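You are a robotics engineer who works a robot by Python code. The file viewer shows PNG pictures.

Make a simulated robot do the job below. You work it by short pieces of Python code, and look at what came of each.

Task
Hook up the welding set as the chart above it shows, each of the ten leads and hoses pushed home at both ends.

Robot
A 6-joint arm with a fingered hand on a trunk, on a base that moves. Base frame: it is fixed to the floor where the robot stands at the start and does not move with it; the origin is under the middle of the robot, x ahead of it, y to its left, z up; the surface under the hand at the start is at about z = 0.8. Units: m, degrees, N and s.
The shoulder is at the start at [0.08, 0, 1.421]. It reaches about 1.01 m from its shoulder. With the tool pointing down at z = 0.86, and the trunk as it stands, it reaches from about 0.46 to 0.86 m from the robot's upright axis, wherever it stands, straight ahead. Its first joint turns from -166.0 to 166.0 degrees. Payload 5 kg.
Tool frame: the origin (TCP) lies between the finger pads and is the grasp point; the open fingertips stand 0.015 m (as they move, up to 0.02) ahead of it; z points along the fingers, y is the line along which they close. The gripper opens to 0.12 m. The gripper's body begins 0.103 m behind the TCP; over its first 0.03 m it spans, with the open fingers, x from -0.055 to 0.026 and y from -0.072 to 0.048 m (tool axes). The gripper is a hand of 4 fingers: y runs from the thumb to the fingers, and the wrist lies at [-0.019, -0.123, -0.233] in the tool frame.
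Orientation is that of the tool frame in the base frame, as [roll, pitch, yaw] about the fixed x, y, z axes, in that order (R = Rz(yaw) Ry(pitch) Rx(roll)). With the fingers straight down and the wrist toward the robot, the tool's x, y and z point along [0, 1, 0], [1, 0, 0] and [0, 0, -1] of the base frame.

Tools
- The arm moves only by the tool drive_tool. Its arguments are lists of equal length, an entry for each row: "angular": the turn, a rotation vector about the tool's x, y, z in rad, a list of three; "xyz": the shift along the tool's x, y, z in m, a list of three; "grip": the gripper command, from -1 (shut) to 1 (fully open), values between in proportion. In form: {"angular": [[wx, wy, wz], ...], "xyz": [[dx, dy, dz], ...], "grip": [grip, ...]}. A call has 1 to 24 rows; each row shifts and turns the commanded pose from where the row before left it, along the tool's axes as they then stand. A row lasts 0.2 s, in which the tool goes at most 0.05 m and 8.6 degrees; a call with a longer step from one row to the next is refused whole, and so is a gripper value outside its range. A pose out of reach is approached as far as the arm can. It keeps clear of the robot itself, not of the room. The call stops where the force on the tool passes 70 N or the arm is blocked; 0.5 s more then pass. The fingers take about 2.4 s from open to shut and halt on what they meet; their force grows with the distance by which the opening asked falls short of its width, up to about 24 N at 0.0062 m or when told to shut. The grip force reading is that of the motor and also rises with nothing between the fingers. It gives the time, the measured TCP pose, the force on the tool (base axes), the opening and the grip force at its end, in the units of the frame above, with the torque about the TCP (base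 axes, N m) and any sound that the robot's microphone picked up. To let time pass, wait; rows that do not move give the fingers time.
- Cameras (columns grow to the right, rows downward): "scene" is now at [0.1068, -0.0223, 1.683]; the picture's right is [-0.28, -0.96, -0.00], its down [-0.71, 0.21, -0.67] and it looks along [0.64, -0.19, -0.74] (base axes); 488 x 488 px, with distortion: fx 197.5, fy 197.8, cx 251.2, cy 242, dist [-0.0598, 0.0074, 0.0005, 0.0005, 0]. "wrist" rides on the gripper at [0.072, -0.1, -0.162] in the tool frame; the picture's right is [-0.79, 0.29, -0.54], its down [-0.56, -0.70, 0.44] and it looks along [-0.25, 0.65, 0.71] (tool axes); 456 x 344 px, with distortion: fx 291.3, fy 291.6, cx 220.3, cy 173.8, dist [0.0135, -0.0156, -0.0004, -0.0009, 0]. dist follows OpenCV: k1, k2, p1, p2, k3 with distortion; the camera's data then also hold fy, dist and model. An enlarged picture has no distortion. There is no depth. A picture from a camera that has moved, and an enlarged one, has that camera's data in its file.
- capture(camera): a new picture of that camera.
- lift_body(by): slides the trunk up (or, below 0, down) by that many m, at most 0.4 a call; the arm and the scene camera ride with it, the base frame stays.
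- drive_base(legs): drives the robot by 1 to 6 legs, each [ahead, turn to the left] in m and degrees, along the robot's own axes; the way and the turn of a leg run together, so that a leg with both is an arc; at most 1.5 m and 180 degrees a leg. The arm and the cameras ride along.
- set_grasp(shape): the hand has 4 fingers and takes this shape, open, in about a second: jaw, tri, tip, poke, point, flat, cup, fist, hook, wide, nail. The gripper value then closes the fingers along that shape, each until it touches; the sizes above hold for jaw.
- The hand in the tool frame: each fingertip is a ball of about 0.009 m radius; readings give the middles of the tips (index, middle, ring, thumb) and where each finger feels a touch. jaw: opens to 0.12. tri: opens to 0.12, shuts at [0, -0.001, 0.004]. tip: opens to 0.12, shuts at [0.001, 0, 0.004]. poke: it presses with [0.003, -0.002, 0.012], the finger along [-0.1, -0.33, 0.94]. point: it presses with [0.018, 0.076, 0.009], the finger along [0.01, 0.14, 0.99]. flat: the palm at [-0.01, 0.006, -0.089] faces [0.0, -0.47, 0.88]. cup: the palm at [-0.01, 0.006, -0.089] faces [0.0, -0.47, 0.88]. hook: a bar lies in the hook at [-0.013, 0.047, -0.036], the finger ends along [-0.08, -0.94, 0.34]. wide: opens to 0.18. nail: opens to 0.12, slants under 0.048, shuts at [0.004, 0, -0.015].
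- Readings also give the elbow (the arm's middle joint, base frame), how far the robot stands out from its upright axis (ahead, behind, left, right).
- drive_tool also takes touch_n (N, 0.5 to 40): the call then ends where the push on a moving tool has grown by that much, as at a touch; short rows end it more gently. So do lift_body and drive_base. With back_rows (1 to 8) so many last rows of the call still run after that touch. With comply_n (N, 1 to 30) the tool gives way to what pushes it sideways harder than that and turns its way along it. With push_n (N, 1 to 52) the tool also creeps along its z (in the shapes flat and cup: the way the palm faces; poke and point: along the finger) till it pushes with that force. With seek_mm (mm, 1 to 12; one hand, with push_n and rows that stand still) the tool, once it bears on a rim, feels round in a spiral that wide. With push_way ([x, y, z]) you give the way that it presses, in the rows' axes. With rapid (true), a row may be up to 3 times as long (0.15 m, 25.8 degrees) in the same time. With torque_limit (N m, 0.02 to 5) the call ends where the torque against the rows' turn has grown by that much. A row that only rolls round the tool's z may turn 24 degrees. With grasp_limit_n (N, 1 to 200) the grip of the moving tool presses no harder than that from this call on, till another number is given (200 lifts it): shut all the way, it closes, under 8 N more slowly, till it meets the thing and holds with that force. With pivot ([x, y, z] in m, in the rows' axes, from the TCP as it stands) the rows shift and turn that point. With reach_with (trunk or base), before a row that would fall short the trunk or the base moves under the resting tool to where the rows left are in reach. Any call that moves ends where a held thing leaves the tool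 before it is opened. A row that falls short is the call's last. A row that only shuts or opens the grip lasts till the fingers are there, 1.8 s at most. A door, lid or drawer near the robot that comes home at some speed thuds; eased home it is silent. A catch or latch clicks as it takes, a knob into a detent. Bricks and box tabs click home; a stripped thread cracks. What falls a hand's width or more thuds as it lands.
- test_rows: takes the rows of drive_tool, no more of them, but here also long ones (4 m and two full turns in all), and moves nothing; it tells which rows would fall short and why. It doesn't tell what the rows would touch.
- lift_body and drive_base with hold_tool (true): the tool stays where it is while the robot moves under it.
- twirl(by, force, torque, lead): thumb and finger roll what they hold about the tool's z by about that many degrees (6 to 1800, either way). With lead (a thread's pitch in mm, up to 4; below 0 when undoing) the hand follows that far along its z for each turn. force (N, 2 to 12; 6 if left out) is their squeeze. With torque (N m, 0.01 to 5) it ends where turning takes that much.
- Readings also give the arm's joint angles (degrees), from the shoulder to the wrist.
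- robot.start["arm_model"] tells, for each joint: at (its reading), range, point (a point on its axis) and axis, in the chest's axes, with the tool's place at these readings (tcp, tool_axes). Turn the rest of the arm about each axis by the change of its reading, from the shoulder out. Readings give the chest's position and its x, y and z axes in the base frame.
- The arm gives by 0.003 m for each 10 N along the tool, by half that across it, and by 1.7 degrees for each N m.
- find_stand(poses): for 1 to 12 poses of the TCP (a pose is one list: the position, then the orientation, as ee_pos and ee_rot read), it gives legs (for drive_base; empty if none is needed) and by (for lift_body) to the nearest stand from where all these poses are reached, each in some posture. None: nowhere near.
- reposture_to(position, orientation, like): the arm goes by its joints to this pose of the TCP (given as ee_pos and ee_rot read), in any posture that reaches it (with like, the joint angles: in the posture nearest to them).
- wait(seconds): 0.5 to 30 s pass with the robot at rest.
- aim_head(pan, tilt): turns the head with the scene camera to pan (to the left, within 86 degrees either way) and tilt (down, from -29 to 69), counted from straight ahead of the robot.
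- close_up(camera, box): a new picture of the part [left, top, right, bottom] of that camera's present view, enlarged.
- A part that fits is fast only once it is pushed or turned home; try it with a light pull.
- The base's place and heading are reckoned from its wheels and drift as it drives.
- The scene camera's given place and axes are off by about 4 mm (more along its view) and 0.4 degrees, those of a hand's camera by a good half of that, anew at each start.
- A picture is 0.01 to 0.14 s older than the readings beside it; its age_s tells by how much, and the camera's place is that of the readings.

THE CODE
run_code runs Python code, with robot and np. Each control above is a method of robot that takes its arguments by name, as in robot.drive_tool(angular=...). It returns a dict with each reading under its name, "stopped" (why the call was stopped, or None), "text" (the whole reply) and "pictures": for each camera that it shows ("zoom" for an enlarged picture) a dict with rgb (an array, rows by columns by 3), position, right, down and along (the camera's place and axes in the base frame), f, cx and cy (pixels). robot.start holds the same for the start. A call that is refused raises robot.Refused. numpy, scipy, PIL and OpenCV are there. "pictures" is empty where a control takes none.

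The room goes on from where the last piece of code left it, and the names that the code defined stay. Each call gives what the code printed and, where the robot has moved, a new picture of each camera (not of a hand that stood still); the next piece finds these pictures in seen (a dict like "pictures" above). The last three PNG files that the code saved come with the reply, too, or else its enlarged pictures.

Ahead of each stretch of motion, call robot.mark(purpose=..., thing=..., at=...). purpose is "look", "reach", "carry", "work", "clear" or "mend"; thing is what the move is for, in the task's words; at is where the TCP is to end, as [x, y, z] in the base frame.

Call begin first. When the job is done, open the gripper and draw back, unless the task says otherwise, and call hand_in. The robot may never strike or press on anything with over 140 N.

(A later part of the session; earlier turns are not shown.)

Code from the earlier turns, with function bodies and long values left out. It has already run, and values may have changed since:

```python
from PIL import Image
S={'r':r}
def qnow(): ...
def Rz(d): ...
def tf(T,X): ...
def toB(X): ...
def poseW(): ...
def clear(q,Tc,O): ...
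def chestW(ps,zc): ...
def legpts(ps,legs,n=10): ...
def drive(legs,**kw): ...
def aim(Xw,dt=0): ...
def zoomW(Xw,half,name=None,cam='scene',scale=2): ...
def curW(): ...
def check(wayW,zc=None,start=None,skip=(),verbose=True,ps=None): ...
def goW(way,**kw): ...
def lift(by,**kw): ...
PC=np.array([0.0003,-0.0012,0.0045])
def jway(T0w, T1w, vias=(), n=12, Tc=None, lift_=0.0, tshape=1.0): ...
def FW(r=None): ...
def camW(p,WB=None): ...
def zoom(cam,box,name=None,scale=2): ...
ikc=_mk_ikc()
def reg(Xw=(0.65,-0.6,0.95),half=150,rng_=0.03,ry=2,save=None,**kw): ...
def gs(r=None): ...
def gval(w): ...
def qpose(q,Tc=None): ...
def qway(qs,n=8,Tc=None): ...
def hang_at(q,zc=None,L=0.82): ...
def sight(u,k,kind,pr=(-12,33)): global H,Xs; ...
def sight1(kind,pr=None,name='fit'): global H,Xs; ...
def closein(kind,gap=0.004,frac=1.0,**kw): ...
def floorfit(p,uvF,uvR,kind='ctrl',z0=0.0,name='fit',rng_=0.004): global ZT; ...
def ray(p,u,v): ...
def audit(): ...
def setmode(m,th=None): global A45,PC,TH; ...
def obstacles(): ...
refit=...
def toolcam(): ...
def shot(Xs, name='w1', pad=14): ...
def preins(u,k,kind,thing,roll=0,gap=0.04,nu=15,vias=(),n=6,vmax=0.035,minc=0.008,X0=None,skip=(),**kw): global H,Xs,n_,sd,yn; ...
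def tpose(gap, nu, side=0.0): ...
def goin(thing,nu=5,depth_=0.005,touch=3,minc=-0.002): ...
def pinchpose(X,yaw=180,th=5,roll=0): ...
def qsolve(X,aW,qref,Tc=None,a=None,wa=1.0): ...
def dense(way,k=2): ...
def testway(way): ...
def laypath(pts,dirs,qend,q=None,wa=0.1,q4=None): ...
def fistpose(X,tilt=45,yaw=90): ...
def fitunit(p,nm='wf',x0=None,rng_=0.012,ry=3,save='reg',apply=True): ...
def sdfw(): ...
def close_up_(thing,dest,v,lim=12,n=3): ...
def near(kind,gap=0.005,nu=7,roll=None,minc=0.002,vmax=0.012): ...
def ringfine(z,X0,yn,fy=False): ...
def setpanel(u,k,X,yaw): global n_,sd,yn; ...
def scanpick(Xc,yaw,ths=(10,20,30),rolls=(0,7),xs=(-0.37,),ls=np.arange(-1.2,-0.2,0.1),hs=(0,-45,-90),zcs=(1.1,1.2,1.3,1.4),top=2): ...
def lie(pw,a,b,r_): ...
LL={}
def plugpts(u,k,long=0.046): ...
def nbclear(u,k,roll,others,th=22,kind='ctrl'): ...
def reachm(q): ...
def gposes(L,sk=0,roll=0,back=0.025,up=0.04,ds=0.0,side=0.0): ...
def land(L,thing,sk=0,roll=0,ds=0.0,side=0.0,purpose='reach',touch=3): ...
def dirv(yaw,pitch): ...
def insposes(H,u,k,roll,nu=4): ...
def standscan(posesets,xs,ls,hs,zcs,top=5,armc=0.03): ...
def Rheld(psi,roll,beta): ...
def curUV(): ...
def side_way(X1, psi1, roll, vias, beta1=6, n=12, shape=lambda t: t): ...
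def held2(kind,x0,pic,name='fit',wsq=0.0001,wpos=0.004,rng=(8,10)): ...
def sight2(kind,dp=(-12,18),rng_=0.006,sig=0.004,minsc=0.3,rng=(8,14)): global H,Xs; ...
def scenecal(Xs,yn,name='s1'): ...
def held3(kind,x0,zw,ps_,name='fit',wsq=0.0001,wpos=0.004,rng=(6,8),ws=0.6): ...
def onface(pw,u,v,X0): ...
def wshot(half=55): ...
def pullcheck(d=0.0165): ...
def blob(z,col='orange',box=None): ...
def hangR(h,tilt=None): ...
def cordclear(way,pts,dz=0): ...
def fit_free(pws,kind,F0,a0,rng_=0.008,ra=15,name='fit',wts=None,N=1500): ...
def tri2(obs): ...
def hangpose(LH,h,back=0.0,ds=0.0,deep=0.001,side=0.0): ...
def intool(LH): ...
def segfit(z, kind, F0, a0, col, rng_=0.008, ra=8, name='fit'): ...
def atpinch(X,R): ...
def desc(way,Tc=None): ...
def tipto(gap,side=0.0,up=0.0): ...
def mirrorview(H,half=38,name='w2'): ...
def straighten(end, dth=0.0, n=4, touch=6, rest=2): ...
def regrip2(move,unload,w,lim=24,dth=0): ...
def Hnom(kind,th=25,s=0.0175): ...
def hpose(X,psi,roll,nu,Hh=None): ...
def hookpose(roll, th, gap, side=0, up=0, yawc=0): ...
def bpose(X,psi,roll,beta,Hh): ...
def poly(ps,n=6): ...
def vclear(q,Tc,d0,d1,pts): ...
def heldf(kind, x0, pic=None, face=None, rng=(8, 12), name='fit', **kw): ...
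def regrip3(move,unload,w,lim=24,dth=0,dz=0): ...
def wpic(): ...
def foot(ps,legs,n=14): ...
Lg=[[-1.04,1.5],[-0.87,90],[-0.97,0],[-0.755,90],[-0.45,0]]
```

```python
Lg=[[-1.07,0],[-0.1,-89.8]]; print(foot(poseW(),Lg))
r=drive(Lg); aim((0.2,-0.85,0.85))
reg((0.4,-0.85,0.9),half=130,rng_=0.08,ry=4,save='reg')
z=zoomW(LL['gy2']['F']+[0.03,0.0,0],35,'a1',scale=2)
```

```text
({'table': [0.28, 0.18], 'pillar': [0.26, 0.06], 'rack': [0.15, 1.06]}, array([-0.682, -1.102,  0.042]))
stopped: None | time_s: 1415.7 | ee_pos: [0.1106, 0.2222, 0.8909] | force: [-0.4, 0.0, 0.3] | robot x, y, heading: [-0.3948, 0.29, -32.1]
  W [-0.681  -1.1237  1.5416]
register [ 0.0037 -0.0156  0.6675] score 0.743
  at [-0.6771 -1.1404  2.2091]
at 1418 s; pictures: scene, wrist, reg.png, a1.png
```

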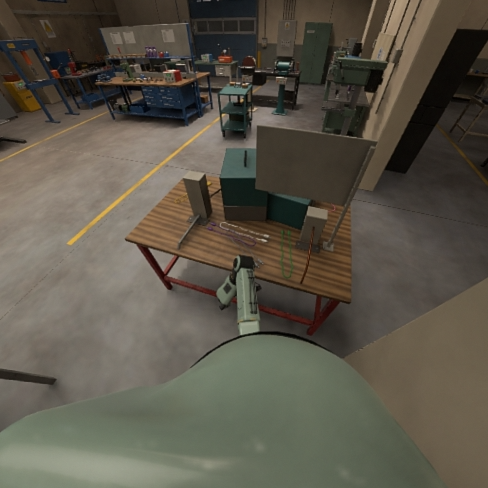

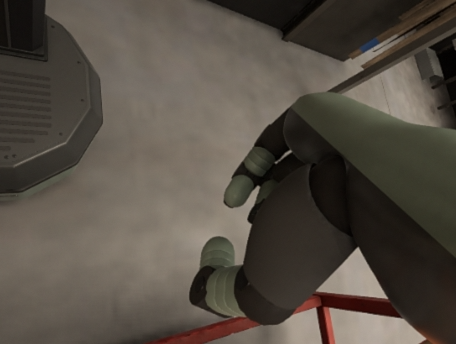

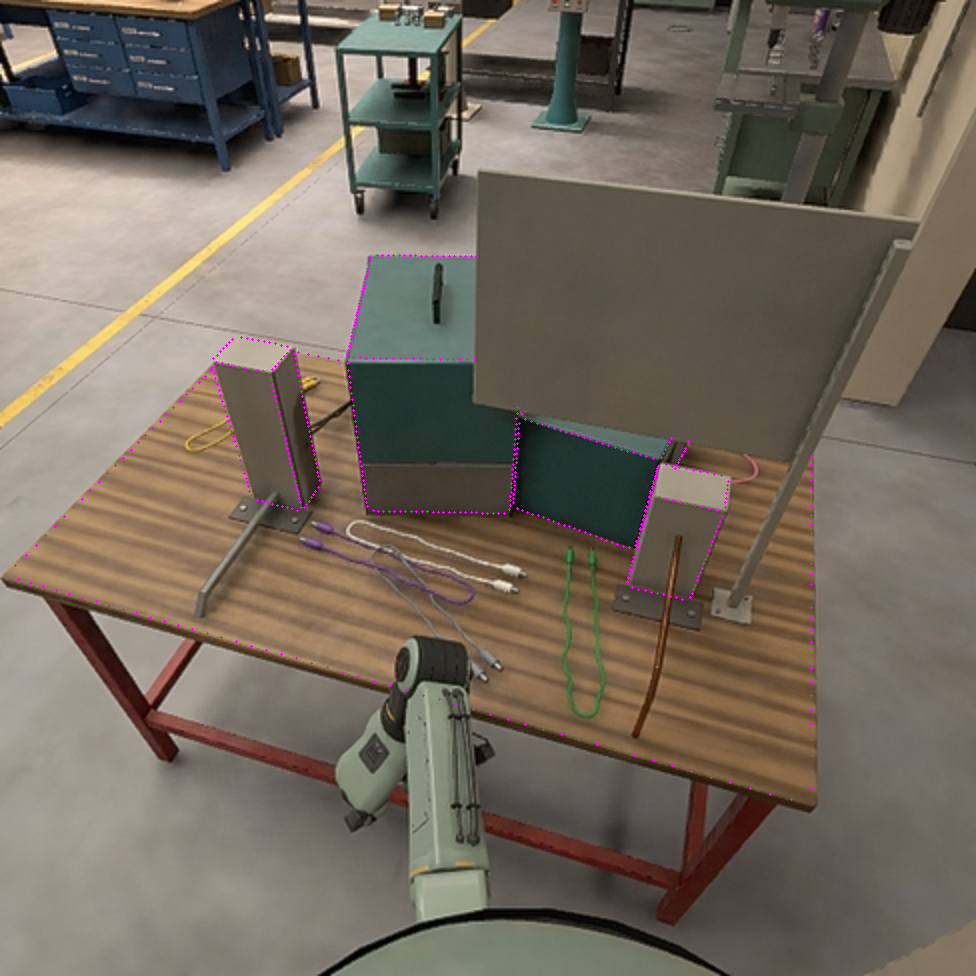

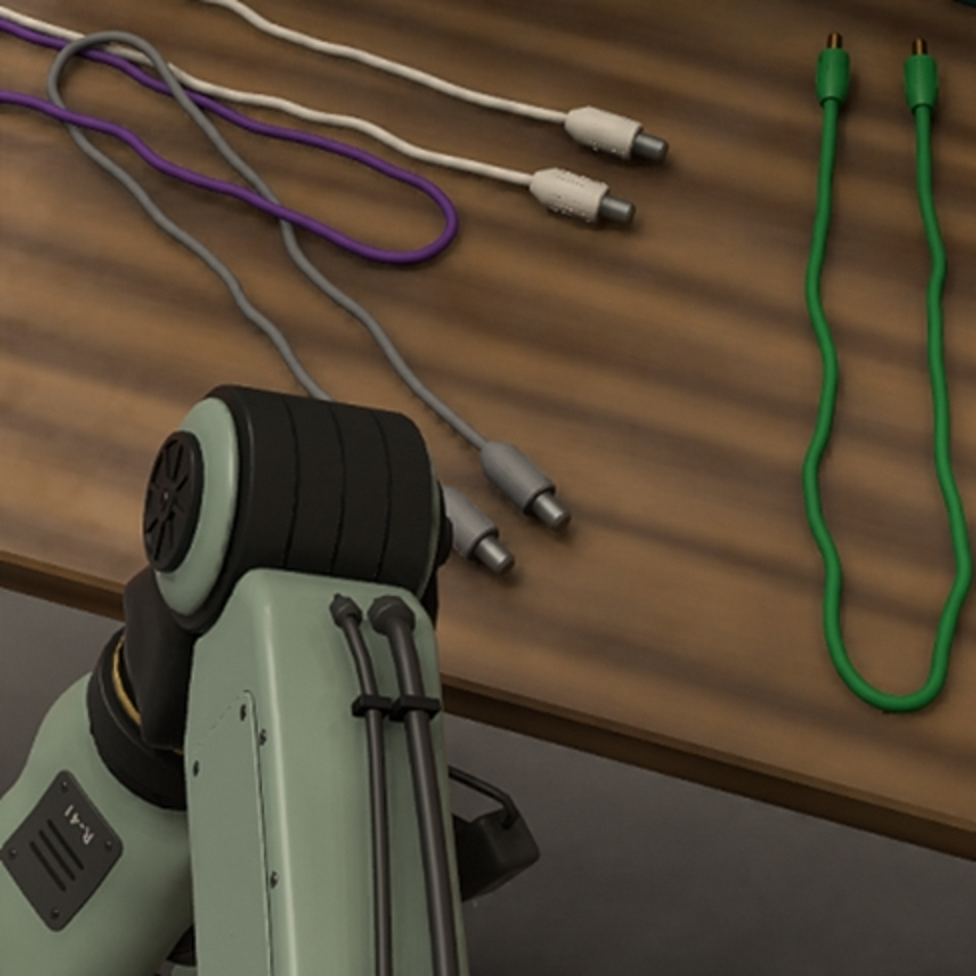

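```python
p=robot.capture(camera='wrist')['pictures']['wrist']; pw=camW(p); ps=poseW()
Image.fromarray(p['rgb']).resize((912,688),Image.BICUBIC).save('a1.png')
for zz in (0.15,0.2,0.25,0.3):
    out=[]
    for uv in [(103,97),(101,125),(88,157),(60,182),(25,193),(75,38),(96,68),(47,57),(0,62)]:
        o,dv=ray(pw,*uv); dv=np.array(dv); X=np.array(o)+dv*(zz-o[2])/dv[2]; out.append((Rz(-ps[2])@(X-[ps[0],ps[1],0]))[:2].round(2).tolist())
    print(zz,out)
```

```text
0.15 [[-0.03, 0.3], [0.07, 0.29], [0.18, 0.25], [0.26, 0.17], [0.28, 0.09], [-0.23, 0.23], [-0.13, 0.29], [-0.14, 0.15], [-0.09, 0.03]]
0.2 [[-0.0, 0.29], [0.09, 0.28], [0.2, 0.24], [0.27, 0.17], [0.29, 0.09], [-0.19, 0.22], [-0.1, 0.28], [-0.11, 0.15], [-0.06, 0.04]]
0.25 [[0.03, 0.28], [0.11, 0.27], [0.21, 0.23], [0.28, 0.16], [0.3, 0.09], [-0.15, 0.22], [-0.07, 0.27], [-0.07, 0.14], [-0.03, 0.04]]
0.3 [[0.05, 0.27], [0.14, 0.26], [0.23, 0.22], [0.29, 0.16], [0.31, 0.09], [-0.11, 0.21], [-0.03, 0.26], [-0.04, 0.14], [-0.0, 0.04]]
at 1418 s; pictures: a1.png
```

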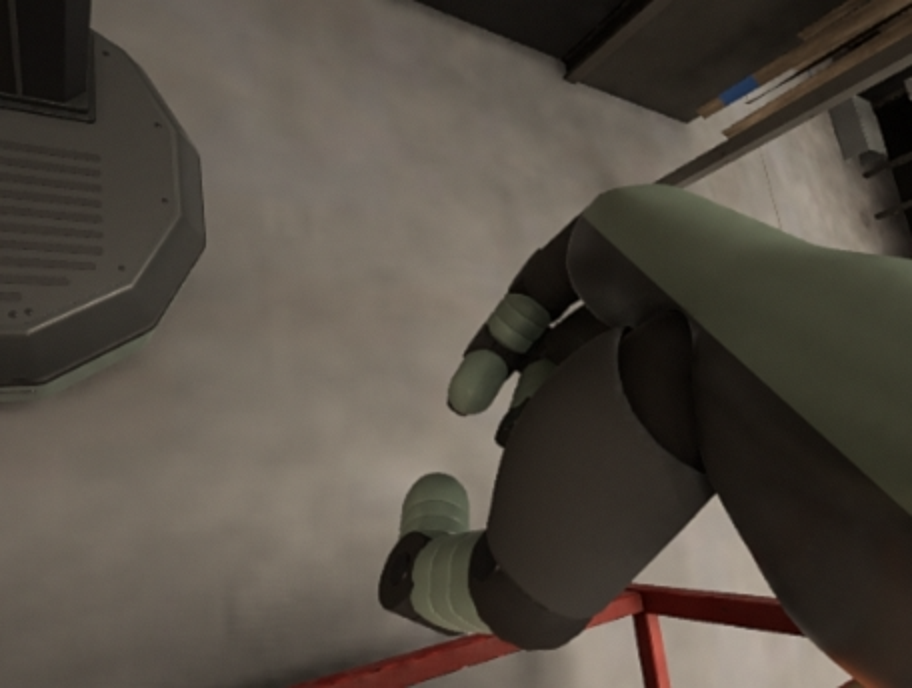

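```python
for nm in ('gy1','gy2','wh2'):
  for th in (14,22):
    setmode('nail',th); G,Tp=gposes(LL[nm]); print(nm,th)
    standscan([Tp,G,G],[-0.28,-0.22,-0.16,-0.1],[-1.2,-1.14,-1.05,-0.9],[2],[1.45,1.5,1.55],top=3,armc=0.0)
```

```text
gy1 14
m 12 [-0.1  -1.2   2.    1.55] armclear 0.05 [[-41, 2, 72, 32, -98, -105]]
m 12 [-0.22 -1.2   2.    1.55] armclear 0.05 [[-31, 18, 50, 27, -98, -116]]
m 10 [-0.16 -1.2   2.    1.55] armclear 0.05 [[-35, 10, 63, 29, -99, -110]]
gy1 22
m 12 [-0.22 -1.2   2.    1.55] armclear 0.05 [[-32, 26, 36, 24, -97, -113]]
m 9 [-0.1  -1.2   2.    1.55] armclear 0.05 [[-42, 7, 64, 30, -101, -101]]
m 9 [-0.16 -1.2   2.    1.55] armclear 0.05 [[-37, 15, 53, 27, -101, -107]]
gy2 14
m 16 [-0.1  -1.2   2.    1.55] armclear 0.08 [[-47, 0, 75, 35, -94, -97]]
m 16 [-0.28 -1.2   2.    1.55] armclear 0.08 [[-31, 24, 41, 28, -93, -115]]
m 14 [-0.16 -1.2   2.    1.55] armclear 0.08 [[-40, 6, 67, 32, -96, -103]]
gy2 22
m 12 [-0.1  -1.2   2.    1.55] armclear 0.08 [[-47, 5, 67, 34, -97, -94]]
m 12 [-0.22 -1.2   2.    1.55] armclear 0.08 [[-36, 21, 44, 28, -97, -106]]
m 11 [-0.16 -1.2   2.    1.55] armclear 0.08 [[-41, 12, 58, 31, -99, -100]]
wh2 14
wh2 22
at 1418 s; pictures: none, as the robot has not moved
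```

```python
ps=poseW(); pe=legpts(ps,[[0.41,0]],1)[-1]; Tce=chestW(pe,1.55); print(pe,clear(qnow(),Tce,obstacles())[:3])
setmode('nail',18); L=LL['gy2']; G,Tp=gposes(L,back=0.02,up=0.035)
print([ikc(np.linalg.inv(Tce)@T).round(0) for T in (Tp,G)])
r=drive([[0.41,0]])
reg((0.4,-0.85,0.9),half=150,rng_=0.03,ry=2,save=None)
way=jway(curW(),Tp,n=5); ck=check(way+[G])
if ck and ck[0]>2 and ck[1]>-0.002:
    r=goW(way,grip=gval(2*0.0097+0.012),vmax=0.04)
    L=refit(L,half=60,rng_=0.012,ry=10)
```

```text
[-0.2674 -1.1246  2.2091] (np.float64(0.04088869247462912), 'chart', 'wrist')
[array([ -25.,   17.,   57.,   25., -107., -113.]), array([ -24.,   17.,   51.,   24., -102., -117.])]
stopped: None | time_s: 1420.7 | ee_pos: [0.4528, 0.0085, 0.8913] | force: [0.4, 0.6, -0.1] | robot x, y, heading: [-0.0529, 0.0778, -32.4]
  W [-0.2751 -1.1229  1.9091]
register [ 0.0038  0.0044 -0.0084] score 0.631
  at [-0.2712 -1.1185  1.9007]
joint margin 8 [ -24.   16.   62.   24. -107. -115.] clear 0.004 ('table', 'idx') max step 5 end q [ -23.   18.   50.   23. -102. -118.]
stopped: None | time_s: 1422.2 | ee_pos: [0.3583, 0.0509, 0.8337] | ee_rot: [-180.0, -18.0, -157.6] | force: [-0.1, -1.4, 0.3] | torque: [-0.01, -0.01, 0.0] | grip_width: 0.032 | gripper_force: 0.1 | joint angles: [-24.5, 17.4, 0.0, 58.0, 24.6, -107.9, -113.3] | robot x, y, heading: [-0.053, 0.0779, -32.4] | stands out: [0.578, 0.296, 0.338, 0.338]
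  err mm [ 1.6046 -0.1395  3.401 ] deg 0.19
lying F [ 0.0613 -0.9457  0.8102] yaw -123.0 shift [-1.1 -3.7  0.1] score 0.46
at 1422 s; pictures: scene, wrist, fit.png
```

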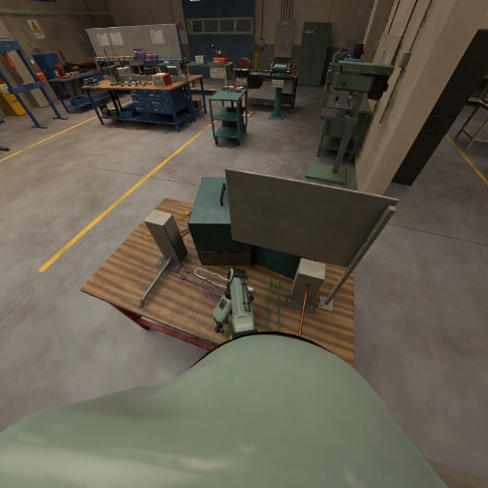

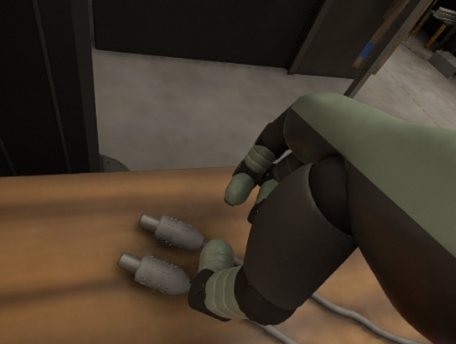

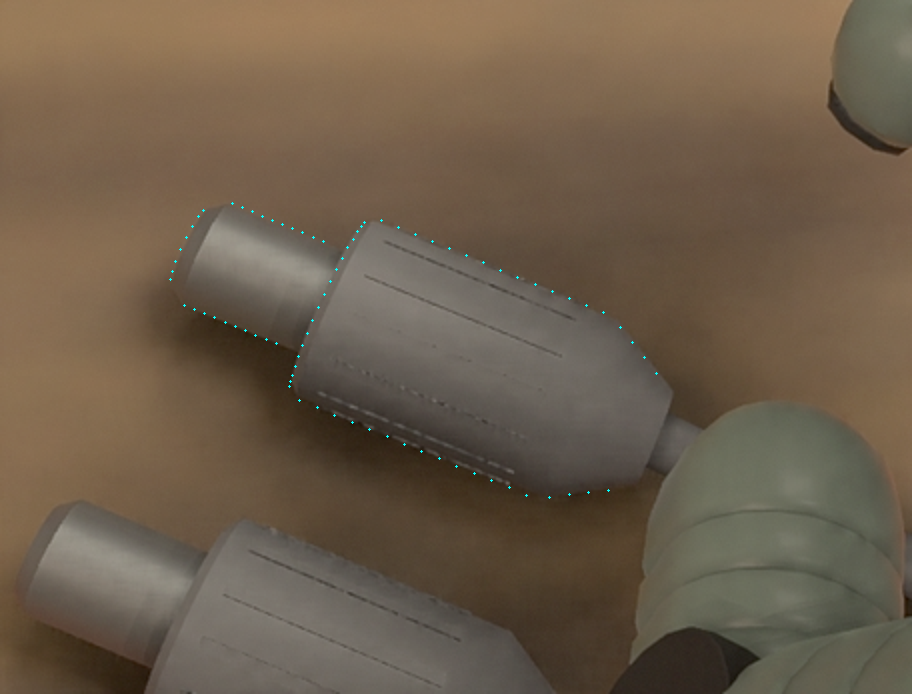

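```python
G,_=gposes(L); rt=Rz(L['yaw'])@np.array([0,-1,0])
def off(s,z,b=0,yaw=0):
    T=gposes(dict(L,yaw=L['yaw']),sk=yaw)[0]; T[:3,3]+=rt*s+[0,0,z]-L['a']*b; return T
way=[off(0.003,0.026,0.005),off(0.004,0.013),off(0.008,0.010),off(0.018,0.007,0,-2),off(0.027,0.004,0,-4)]
print(check(way))
robot.mark(purpose='reach',thing='grey lead plug',at=toB(way[-1][:3,3]).tolist())
r=goW(way,vmax=0.012,wmax=5,quiet=True,touch_n=4); print(r['stopped'],tf(curW(),PC),r.get('touch')); FW()
Lg_=dict(L); Lg_['F']=L['F']+rt*0.022
L2=refit(Lg_,half=60,rng_=0.01,ry=14)
```

```text
joint margin 7 [ -24.   17.   58.   24. -108. -114.] clear 0.008 ('table', 'idx') max step 3 end q [ -25.   13.   58.   26. -102. -112.]
(np.float64(7.340970966182354), np.float64(0.00785448086870123), np.float64(2.6524455093477286))
stopped in row 5: the force on the tool changed by as much as was asked; the commanded pose now lies on the row's line, as far along as the tool got [ 0.0698 -0.9278  0.8265] [None, None, None, [-0.0013, -0.0345, -0.0083]]
  F W [-1.   0.6  1.6] T W [-0.06  -0.053  0.04 ] tips [0.0028, 0.0263, -0.0141] [0.003, -0.0253, -0.0171]
lying F [ 0.0539 -0.9388  0.8102] yaw -122.5 shift [11.  -5.   0.6] score 0.20
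at 1424 s; pictures: scene, wrist, fit.png
```

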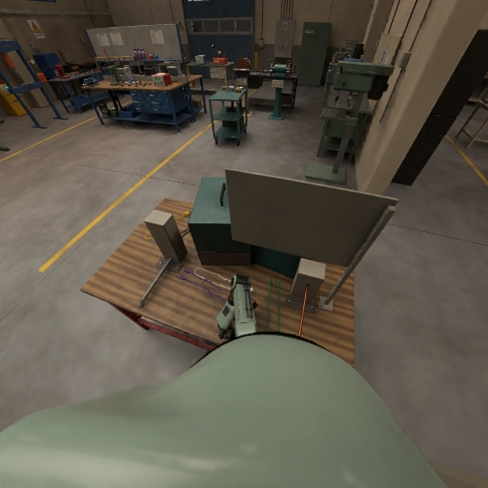

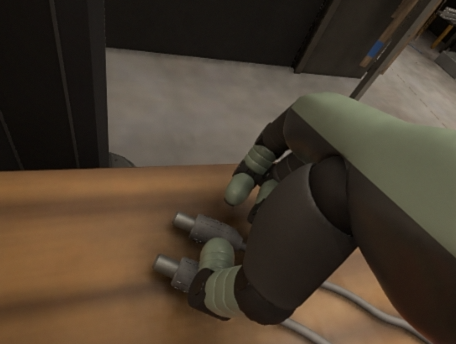

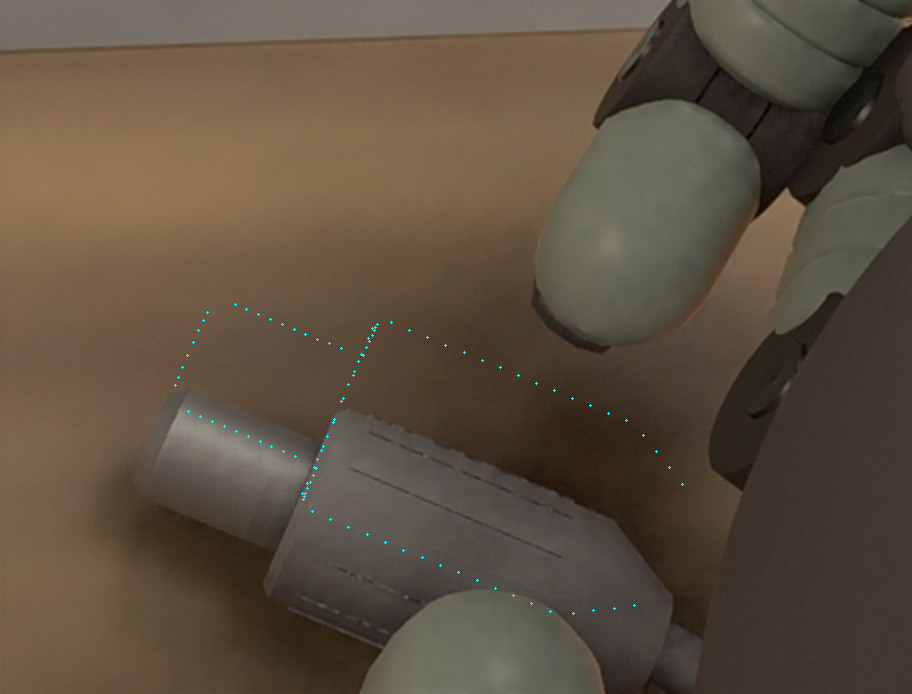

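```python
way=[off(0.008,0.0165),off(0.018,0.016),off(0.028,0.0145,0,-2),off(0.036,0.012,0,-3),off(0.028,0.013,0,-4)]
r=goW(way,vmax=0.008,wmax=5,quiet=True,touch_n=5); print(r['stopped'],tf(curW(),PC),r.get('touch')); FW()
Lg_=dict(L); Lg_['F']=L['F']+rt*0.024
L2=refit(Lg_,half=60,rng_=0.012,ry=14)
```

```text
stopped in row 7: the force on the tool changed by as much as was asked; the commanded pose now lies on the row's line, as far along as the tool got [ 0.043  -0.9141  0.8224] [None, None, None, [-0.0031, -0.0532, -0.014]]
  F W [1.1 1.2 1.7] T W [-0.069 -0.059  0.04 ] tips [0.0028, 0.0263, -0.0141] [0.0019, -0.0262, -0.0179]
lying F [ 0.0388 -0.9274  0.8102] yaw -134.5 shift [ -2.5   5.2 -11.4] score 0.46
at 1427 s; pictures: scene, wrist, fit.png
```

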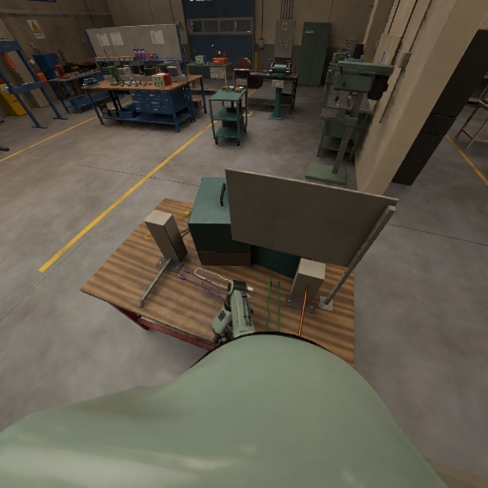

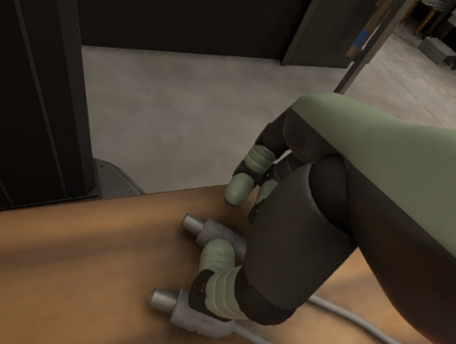

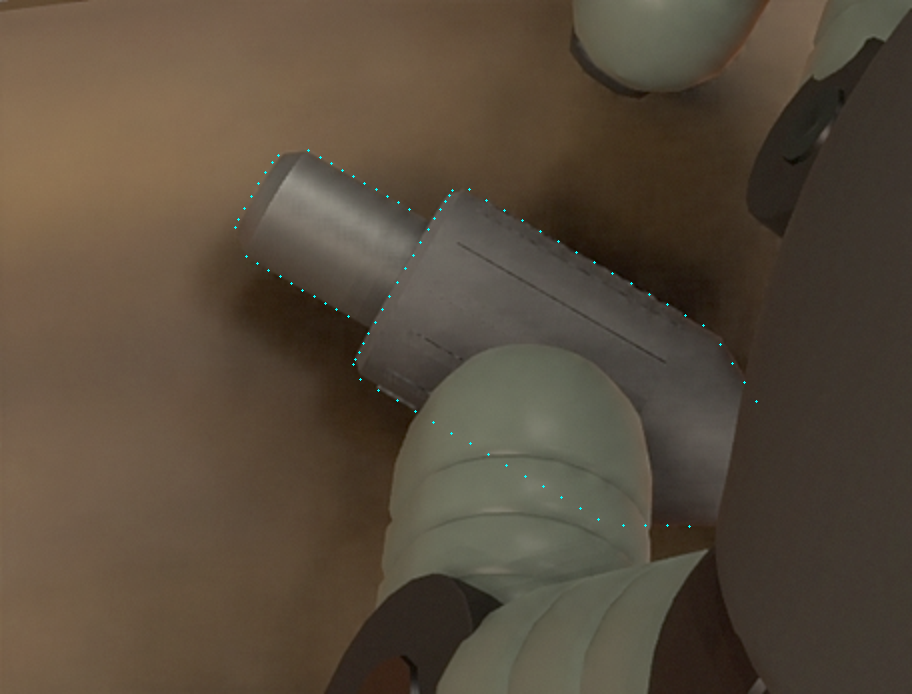

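```python
Ln=refit(dict(LL['gy1'],F=LL['gy1']['F']+[-0.001,-0.004,0]),half=50,rng_=0.01,ry=10)
L=L2; G,_=gposes(L,side=0.004,ds=0.0005); print(tf(np.linalg.inv(G),np.array([Ln['F'],Ln['F']-Ln['a']*0.027])).round(4), tf(G,PC)-tf(curW(),PC))
T1=G.copy(); T1[2,3]+=0.0125
print(check([T1,G]))
r=goW([T1],vmax=0.01,wmax=5,quiet=True)
r=robot.drive_tool(angular=[[0,0,0]]*4,xyz=[(G[:3,:3].T@[0,0,-0.0045]).tolist()]*4,grip=[S['grip']]*4,touch_n=3); S['r']=r
print('down:',r['stopped'] and r['stopped'][:20],'Pc err mm',(Rz(-L['yaw'])@(tf(curW(),PC)-tf(G,PC))).round(4)*1000,'z',tf(curW(),PC)[2].round(4),'touch',r.get('touch'),r['fingertips'],qnow().round(0))
L3=refit(L,half=55,rng_=0.006,ry=8)
```

```text
lying F [ 0.0903 -0.962   0.8102] yaw -120.8 shift [-9.2  6.7 -0.9] score 0.24
[[ 0.0111 -0.066  -0.0121]
 [-0.0139 -0.0596 -0.0202]] [ 0.0072  0.0024 -0.0115]
joint margin 12 [ -25.   11.   62.   27. -103. -109.] clear 0.004 ('table', 'idx') max step 2 end q [ -23.   12.   58.   29.  -99. -107.]
(np.float64(11.668419326392424), np.float64(0.0038562189140702967), np.float64(2.210259714820495))
down: stopped in row 2: th Pc err mm [ 0.8  3.4 11.9] z 0.8234 touch [None, None, None, [-0.0039, -0.054, -0.0143]] [[0.0028, 0.0263, -0.0141], [-0.012, -0.0042, -0.0562], [-0.0332, -0.008, -0.0649], [0.0028, -0.0267, -0.0152]] [ -22.   12.   61.   29. -102. -106.]
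lying F [ 0.0409 -0.9288  0.8102] yaw -134.4 shift [ 2.1 -1.4  0.1] score 0.52
at 1429 s; pictures: scene, wrist, fit.png
```

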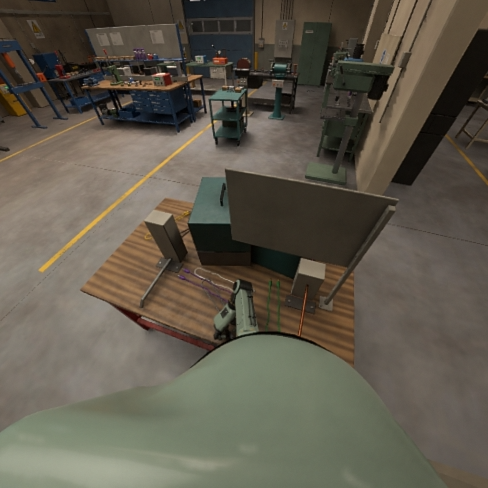

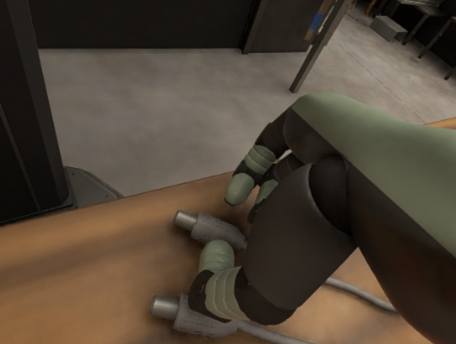

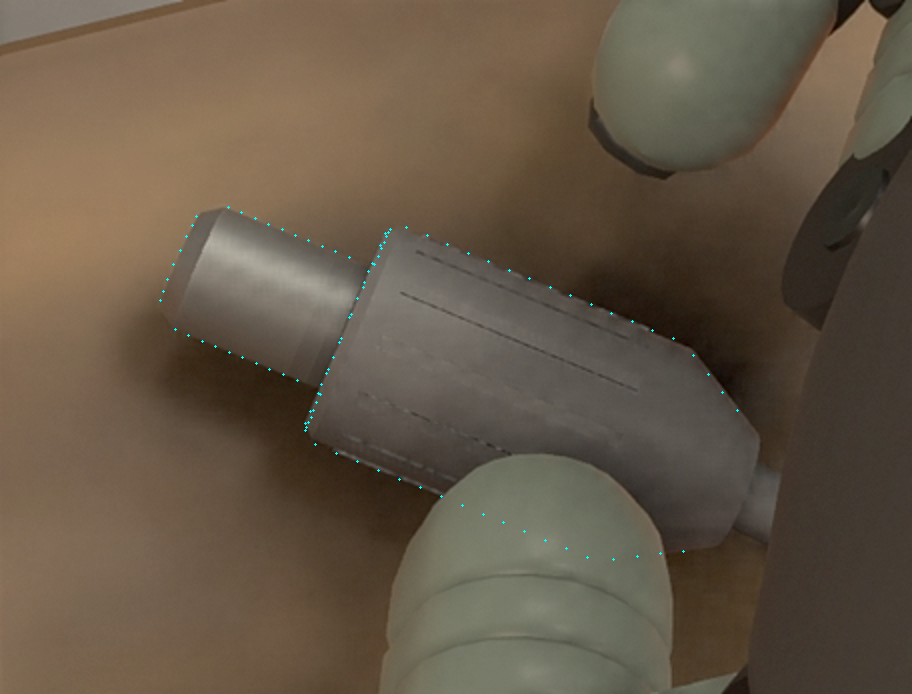

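```python
L=L3; rt=Rz(L['yaw'])@np.array([0,-1,0]); print(Rz(-L['yaw'])@(tf(curW(),PC)-tf(gposes(L)[0],PC)))
way=[off(-0.004,0.0105),off(-0.012,0.0100),off(0.002,0.011)]
r=goW(way,vmax=0.007,wmax=5,quiet=True); print(r['stopped'],tf(curW(),PC),r.get('touch')); FW()
G,_=gposes(L,side=0.002)
r=robot.drive_tool(angular=[[0,0,0]]*4,xyz=[(G[:3,:3].T@[0,0,-0.004]).tolist()]*4,grip=[S['grip']]*4,touch_n=3); S['r']=r
print('down:',r['stopped'] and r['stopped'][:20],'Pc err mm',(Rz(-L['yaw'])@(tf(curW(),PC)-tf(G,PC))).round(4)*1000,'z',tf(curW(),PC)[2].round(4),'touch',r.get('touch'),r['fingertips'],qnow().round(0))
L3=refit(L,half=55,rng_=0.006,ry=8)
```

```text
[-0.0007 -0.003   0.0126]
None [ 0.0524 -0.9149  0.8209] None
  F W [ 0.2  0.2 -0.5] T W [ 0.003 -0.022  0.02 ] tips [0.0028, 0.0263, -0.0141] [0.0014, -0.0273, -0.018]
down: stopped in row 4: th Pc err mm [1.5 1.4 0.1] z 0.8116 touch [None, None, None, [-0.0035, -0.0246, -0.0065]] [[0.0039, 0.026, -0.0142], [-0.012, -0.0042, -0.0562], [-0.0332, -0.008, -0.0649], [0.003, -0.026, -0.0162]] [ -22.   12.   58.   28. -100. -108.]
lying F [ 0.0415 -0.9297  0.8102] yaw -134.4 shift [ 0.6 -0.9 -0.1] score 0.54
at 1431 s; pictures: scene, wrist, fit.png
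```

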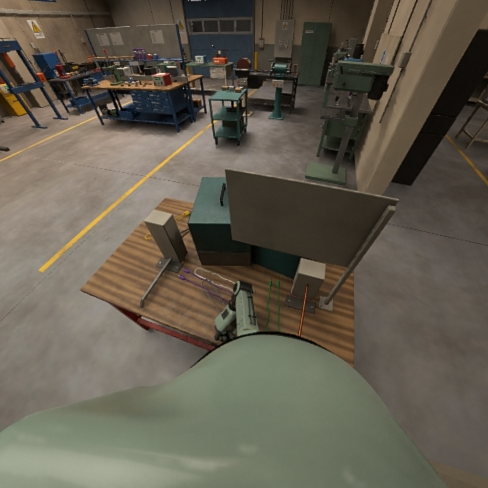

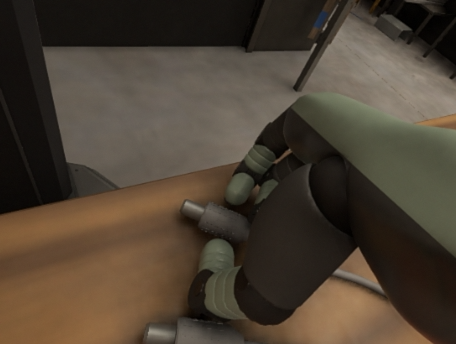

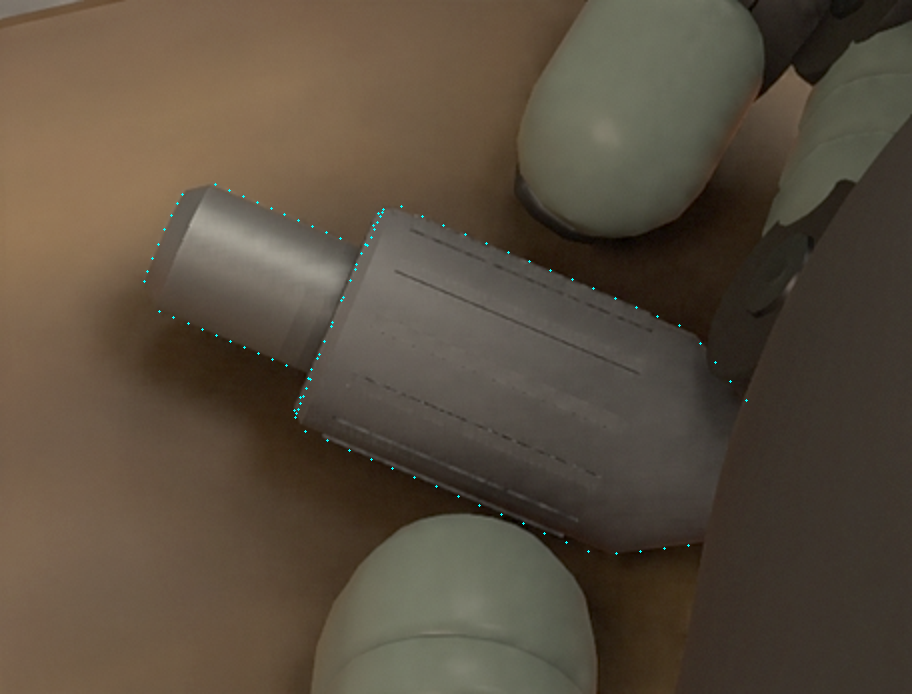

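```python
r=close_up_('grey lead',[0.0,-0.98,0.85],np.r_[L['a'][:2]*0.05+[0,-0.015],0.035],lim=13,n=3)
H=held2('ctrl',np.array([0,0,18,0,0.]),zoom('wrist',[150,150,310,270]),rng=(8,12)); print(qnow().round(0))
```

```text
None 1434.1 Pc [ 0.0539 -0.9167  0.81  ] [[0.0042, 0.0139, -0.0143], [-0.0107, -0.0033, -0.0692], [-0.0321, -0.0059, -0.0778], [0.0034, -0.019, -0.0175]] [[0.0036, 0.0087, -0.0132], None, None, [0.0023, -0.0103, -0.0159]]
  F W [-0.1 -0.3  2.8] T W [-0.005 -0.028  0.04 ] tips [0.0042, 0.0139, -0.0143] [0.0034, -0.019, -0.0175]
  grip 1434.1 0.0139 9.3 [0.0042, 0.0139, -0.0143] [0.0034, -0.019, -0.0175] ([0.0036, 0.0087, -0.0132], [0.0023, -0.0103, -0.0159])
None
  grip 1435.8 0.0128 6.0 [0.0048, 0.0146, -0.013] [0.0034, -0.019, -0.0175] ([0.005, 0.008, -0.0146], [0.002, -0.0104, -0.0168])
held2 [-0.4 -0.8 17.7 -3.   2.4] score 0.71 tip [ 0.0347 -0.0033 -0.0062] next [(0.71, -3, 2), (0.71, -3, 2), (0.71, -3, 2), (0.71, -3, 2), (0.71, -3, 2)]
[ -17.    2.   77.   27. -110. -108.]
at 1436 s; pictures: scene, wrist, fit.png
```

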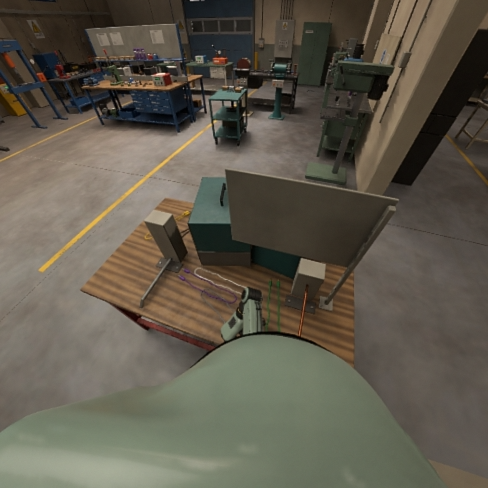

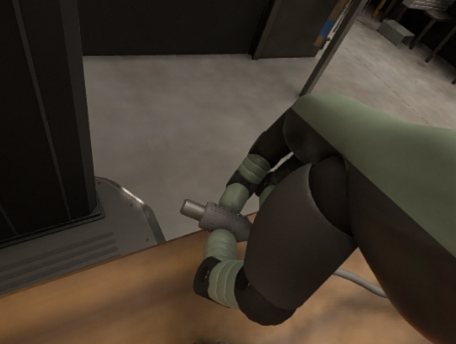

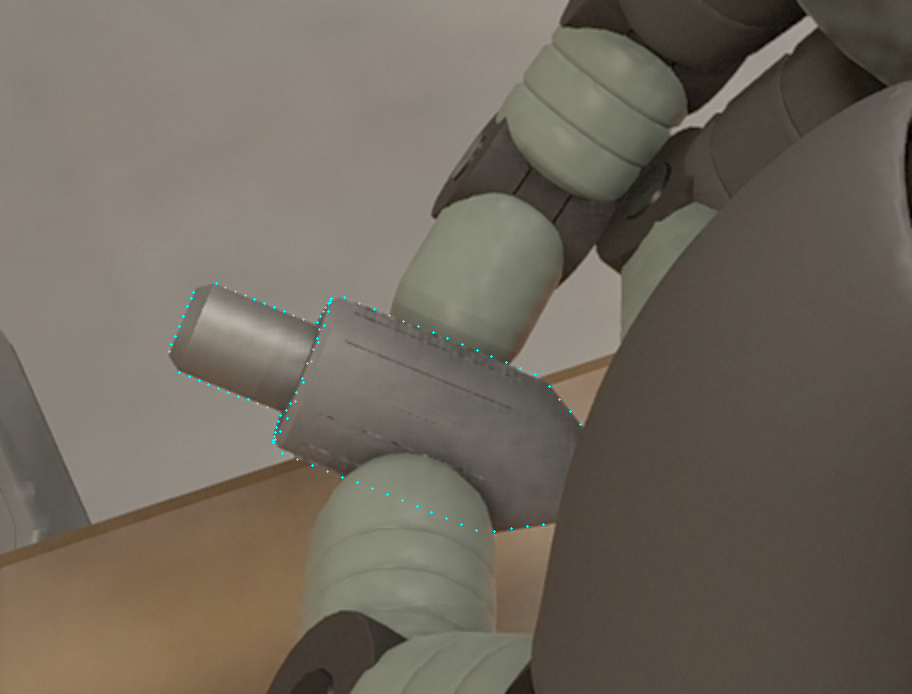

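```python
robot.mark(purpose='carry',thing='grey lead',at=toB(np.array([-0.2,-0.97,0.85])).tolist())
r=drive([[-0.22,0]]); gs()
z=zoomW((0.15,-0.8,0.81),60,'a1',scale=2)
```

```text
stopped: None | time_s: 1438.0 | ee_pos: [0.085, 0.1554, 0.8283] | force: [0.5, 0.2, -0.5] | robot x, y, heading: [-0.2356, 0.1952, -32.1]
  W [-0.4883 -1.1245  2.2007]
  grip 1438.0 0.0127 5.9 [0.0048, 0.0146, -0.013] [0.0034, -0.019, -0.0175] ([0.004, 0.0078, -0.0143], [0.0038, -0.0111, -0.0151])
at 1438 s; pictures: scene, wrist, a1.png
```

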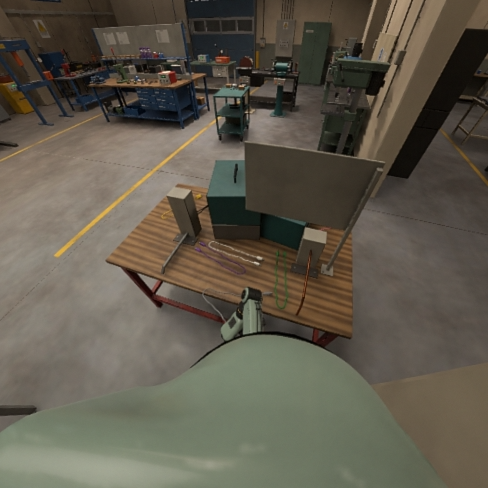

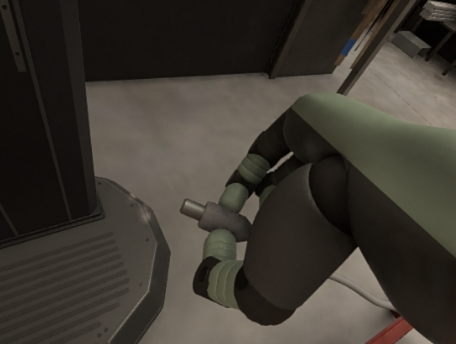

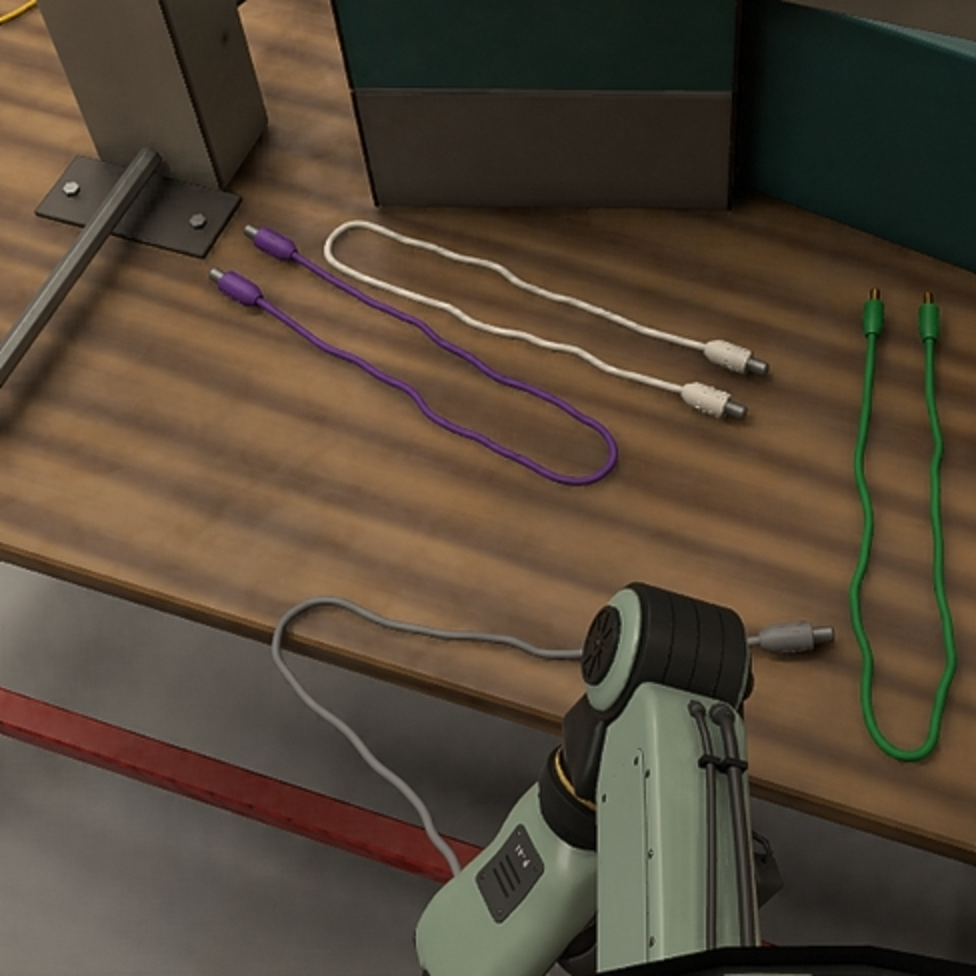

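```python
for roll in (90,70,45,0):
    print('roll',roll); standscan(insposes(H,'ps','FEEDER',roll),[1.4,1.47,1.53],[-0.2,-0.3,-0.4,-0.55,-0.7,-0.9],[-90],[1.35,1.43,1.5,1.55],top=3)
```

```text
roll 90
m 38 [  1.4   -0.2  -90.     1.55] armclear 0.03 [[66, 25, 73, 48, -75, 115]]
m 35 [  1.47  -0.2  -90.     1.5 ] armclear 0.03 [[69, 36, 62, 48, -78, 114]]
m 33 [  1.47  -0.3  -90.     1.55] armclear 0.03 [[78, 31, 63, 51, -82, 104]]
roll 70
m 35 [  1.47  -0.2  -90.     1.55] armclear 0.07 [[64, 37, 61, 27, -79, 118]]
m 30 [  1.4   -0.2  -90.     1.55] armclear 0.07 [[60, 27, 79, 26, -84, 124]]
m 29 [  1.47  -0.2  -90.     1.5 ] armclear 0.07 [[64, 38, 68, 27, -86, 121]]
roll 45
m 27 [  1.53  -0.3  -90.     1.55] armclear 0.11 [[66, 43, 58, 4, -87, 113]]
m 27 [  1.47  -0.2  -90.     1.55] armclear 0.11 [[55, 42, 59, 1, -87, 123]]
m 22 [  1.53  -0.4  -90.     1.55] armclear 0.11 [[74, 37, 69, 6, -92, 105]]
roll 0
m 41 [  1.53  -0.9  -90.     1.55] armclear 0.10 [[107, 28, 78, -24, -73, 66]]
m 36 [  1.47  -0.9  -90.     1.55] armclear 0.10 [[109, 20, 91, -22, -76, 62]]
m 34 [  1.53  -0.9  -90.     1.5 ] armclear 0.10 [[107, 30, 84, -23, -79, 63]]
at 1438 s; pictures: none, as the robot has not moved
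```

```python
QH=np.array([22,54,126,-12,-68,106.]); T=qpose(QH); print(tf(T,PC),T[:3,:3]@H['a'])
pts=[(-0.17,-0.97,0.91),(-0.11,-0.98,1.0),(-0.03,-0.99,1.1),(0.05,-1.0,1.21),(0.12,-1.0,1.33),(0.15,-0.99,1.45),(0.16,-0.98,1.57),(0.15,-0.97,1.68)]
dirs=[dirv(*x) for x in [(-118,8),(-98,18),(-78,28),(-60,40),(-48,52),(-38,64),(-30,76),(-20,86)]]
way=laypath(pts,dirs,QH,wa=0.2); desc(way); print(check(dense(way)))
```

```text
[ 0.1561 -1.3506  1.8057] [-0.2064  0.0455  0.9774]
[ -52.   -5.   98.  -18. -107.  -89.] [ -63.   -9.  102.  -51. -102. -105.] [ -52.  -20.  113.  -70.  -68. -122.] [ -14.  -21.  116.  -92.    0. -115.] [   4.   -4.  119. -109.   38.  -99.] [   7.   12.  123. -117.   55.  -90.] [   8.   29.  122. -117.   66.  -88.] [-31.  44. 130. -54. -79. 105.] 
  pinch [-0.17 -0.97  0.91] nose yaw -118 up 6 U up -37 [-52, -5, 98, -18, -107, -89]
  pinch [-0.11 -0.98  1.  ] nose yaw -98 up 17 U up -7 [-63, -9, 102, -51, -102, -105]
  pinch [-0.03 -0.99  1.1 ] nose yaw -79 up 27 U up 11 [-53, -20, 113, -70, -68, -122]
  pinch [ 0.05 -1.    1.21] nose yaw -65 up 39 U up 27 [-14, -21, 116, 89, 0, 64]
  pinch [ 0.12 -1.    1.33] nose yaw -51 up 51 U up 24 [4, -4, 119, 71, -38, 81]
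  pinch [ 0.15 -0.99  1.45] nose yaw -40 up 63 U up 15 [7, 12, 123, 63, -55, 90]
  pinch [ 0.16 -0.98  1.57] nose yaw -34 up 75 U up 8 [8, 29, 122, 63, -66, 92]
  pinch [ 0.15 -0.97  1.68] nose yaw 16 up 86 U up -4 [-31, 44, 130, -54, -79, 105]
joint margin 3 [-25.  41. 132. -36. -79. 104.] clear 0.134 ('chart', 'idx') max step 34 end q [-31.  44. 130. -54. -79. 105.]
(np.float64(3.0618717697007583), np.float64(0.13361058273287627), np.float64(34.46486630124443))
at 1438 s; pictures: none, as the robot has not moved
```

```python
def bez(ctrl,n=12,Tc=None):
    ctrl=np.array(ctrl,float); out=[]
    for t in np.linspace(0,1,n+1)[1:]:
        c=ctrl.copy()
        while len(c)>1: c=c[:-1]*(1-t)+c[1:]*t
        out.append(qpose(c[0],Tc))
    return out
q0=qnow()
way=bez([q0,[-20,5,95,20,-105,-30],[0,20,125,10,-90,70],[8,48,126,5,-72,98]],12); desc(way); print(check(way))
```

```text
pinch [-0.17 -0.97  0.87] nose yaw -148 up 8 U up -78 [-18, 3, 82, 25, -109, -88]
  pinch [-0.13 -0.96  0.9 ] nose yaw -168 up 8 U up -70 [-17, 5, 87, 23, -107, -68]
  pinch [-0.09 -0.94  0.94] nose yaw 170 up 5 U up -66 [-16, 7, 92, 21, -105, -47]
  pinch [-0.03 -0.93  0.98] nose yaw 147 up 1 U up -67 [-14, 9, 98, 19, -102, -26]
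  pinch [ 0.03 -0.93  1.04] nose yaw 124 up -0 U up -72 [-11, 12, 103, 17, -99, -6]
  pinch [ 0.1  -0.93  1.11] nose yaw 103 up 4 U up -78 [-9, 16, 108, 15, -96, 14]
  pinch [ 0.16 -0.95  1.19] nose yaw 84 up 14 U up -75 [-6, 20, 113, 13, -92, 32]
  pinch [ 0.21 -0.98  1.29] nose yaw 69 up 28 U up -62 [-3, 24, 117, 11, -89, 49]
  pinch [ 0.24 -1.02  1.4 ] nose yaw 57 up 43 U up -47 [0, 29, 120, 10, -85, 65]
  pinch [ 0.26 -1.07  1.51] nose yaw 50 up 60 U up -30 [3, 35, 123, 8, -81, 78]
  pinch [ 0.25 -1.11  1.62] nose yaw 48 up 75 U up -15 [6, 41, 125, 6, -76, 90]
  pinch [ 0.23 -1.14  1.72] nose yaw 114 up 86 U up -1 [8, 48, 126, 5, -72, 98]
joint margin 5 [ -17.    2.   78.   27. -110. -105.] clear 0.065 ('chart', 'idx') max step 5 end q [  8.  48. 126.   5. -72.  98.]
(np.float64(5.418091412854196), np.float64(0.06479282900545429), np.float64(5.211329422964397))
at 1438 s; pictures: none, as the robot has not moved
```

```python
way=bez([q0,[15,12,78,25,-100,-75],[55,15,105,15,-95,-10],[50,30,124,0,-85,70],[30,48,126,0,-72,100]],14); desc(way); print(check(way))
An=np.array([0.03,-0.7,0.8])
for T in way:
    v=tf(T,PC)-An; a=T[:3,:3]@H['a']; print('%.2f %.0f'%(np.linalg.norm(v),np.degrees(np.arccos(a@v/np.linalg.norm(v)))),end=' | ')
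```

```text
pinch [-0.14 -1.01  0.86] nose yaw -150 up 3 U up -83 [-8, 5, 78, 26, -107, -98]
  pinch [-0.08 -1.05  0.88] nose yaw -171 up 3 U up -78 [2, 7, 81, 25, -105, -85]
  pinch [-0.03 -1.11  0.91] nose yaw 166 up 1 U up -74 [11, 9, 84, 23, -102, -72]
  pinch [ 0.01 -1.18  0.94] nose yaw 143 up -2 U up -71 [19, 12, 88, 21, -100, -56]
  pinch [ 0.05 -1.25  0.99] nose yaw 119 up -6 U up -71 [26, 14, 93, 19, -98, -40]
  pinch [ 0.07 -1.32  1.04] nose yaw 94 up -8 U up -74 [33, 16, 98, 16, -96, -23]
  pinch [ 0.09 -1.39  1.1 ] nose yaw 71 up -6 U up -81 [38, 19, 103, 14, -93, -5]
  pinch [ 0.11 -1.45  1.18] nose yaw 51 up 0 U up -89 [41, 22, 108, 11, -91, 12]
  pinch [ 0.12 -1.49  1.26] nose yaw 35 up 12 U up -76 [43, 26, 112, 8, -88, 30]
  pinch [ 0.13 -1.51  1.35] nose yaw 24 up 27 U up -61 [43, 30, 116, 6, -85, 47]
  pinch [ 0.14 -1.52  1.45] nose yaw 18 up 43 U up -45 [42, 34, 120, 3, -82, 63]
  pinch [ 0.15 -1.5   1.55] nose yaw 17 up 60 U up -29 [39, 38, 123, 2, -79, 77]
  pinch [ 0.16 -1.46  1.64] nose yaw 22 up 76 U up -14 [35, 43, 125, 0, -76, 90]
  pinch [ 0.17 -1.4   1.72] nose yaw 102 up 88 U up 0 [30, 48, 126, 0, -72, 100]
joint margin 5 [ -16.    2.   77.   27. -110. -107.] clear -0.019 ('cpipe', 'idx') max step 4 end q [ 30.  48. 126.  -0. -72. 100.]
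(np.float64(5.456946386154641), np.float64(-0.018518423064532653), np.float64(3.792893634345205))
0.35 32 | 0.38 64 | 0.43 95 | 0.50 124 | 0.58 151 | 0.67 167 | 0.75 151 | 0.84 129 | 0.92 107 | 0.99 88 | 1.05 71 | 1.10 58 | 1.14 47 | 1.16 40 |
at 1438 s; pictures: none, as the robot has not moved
```

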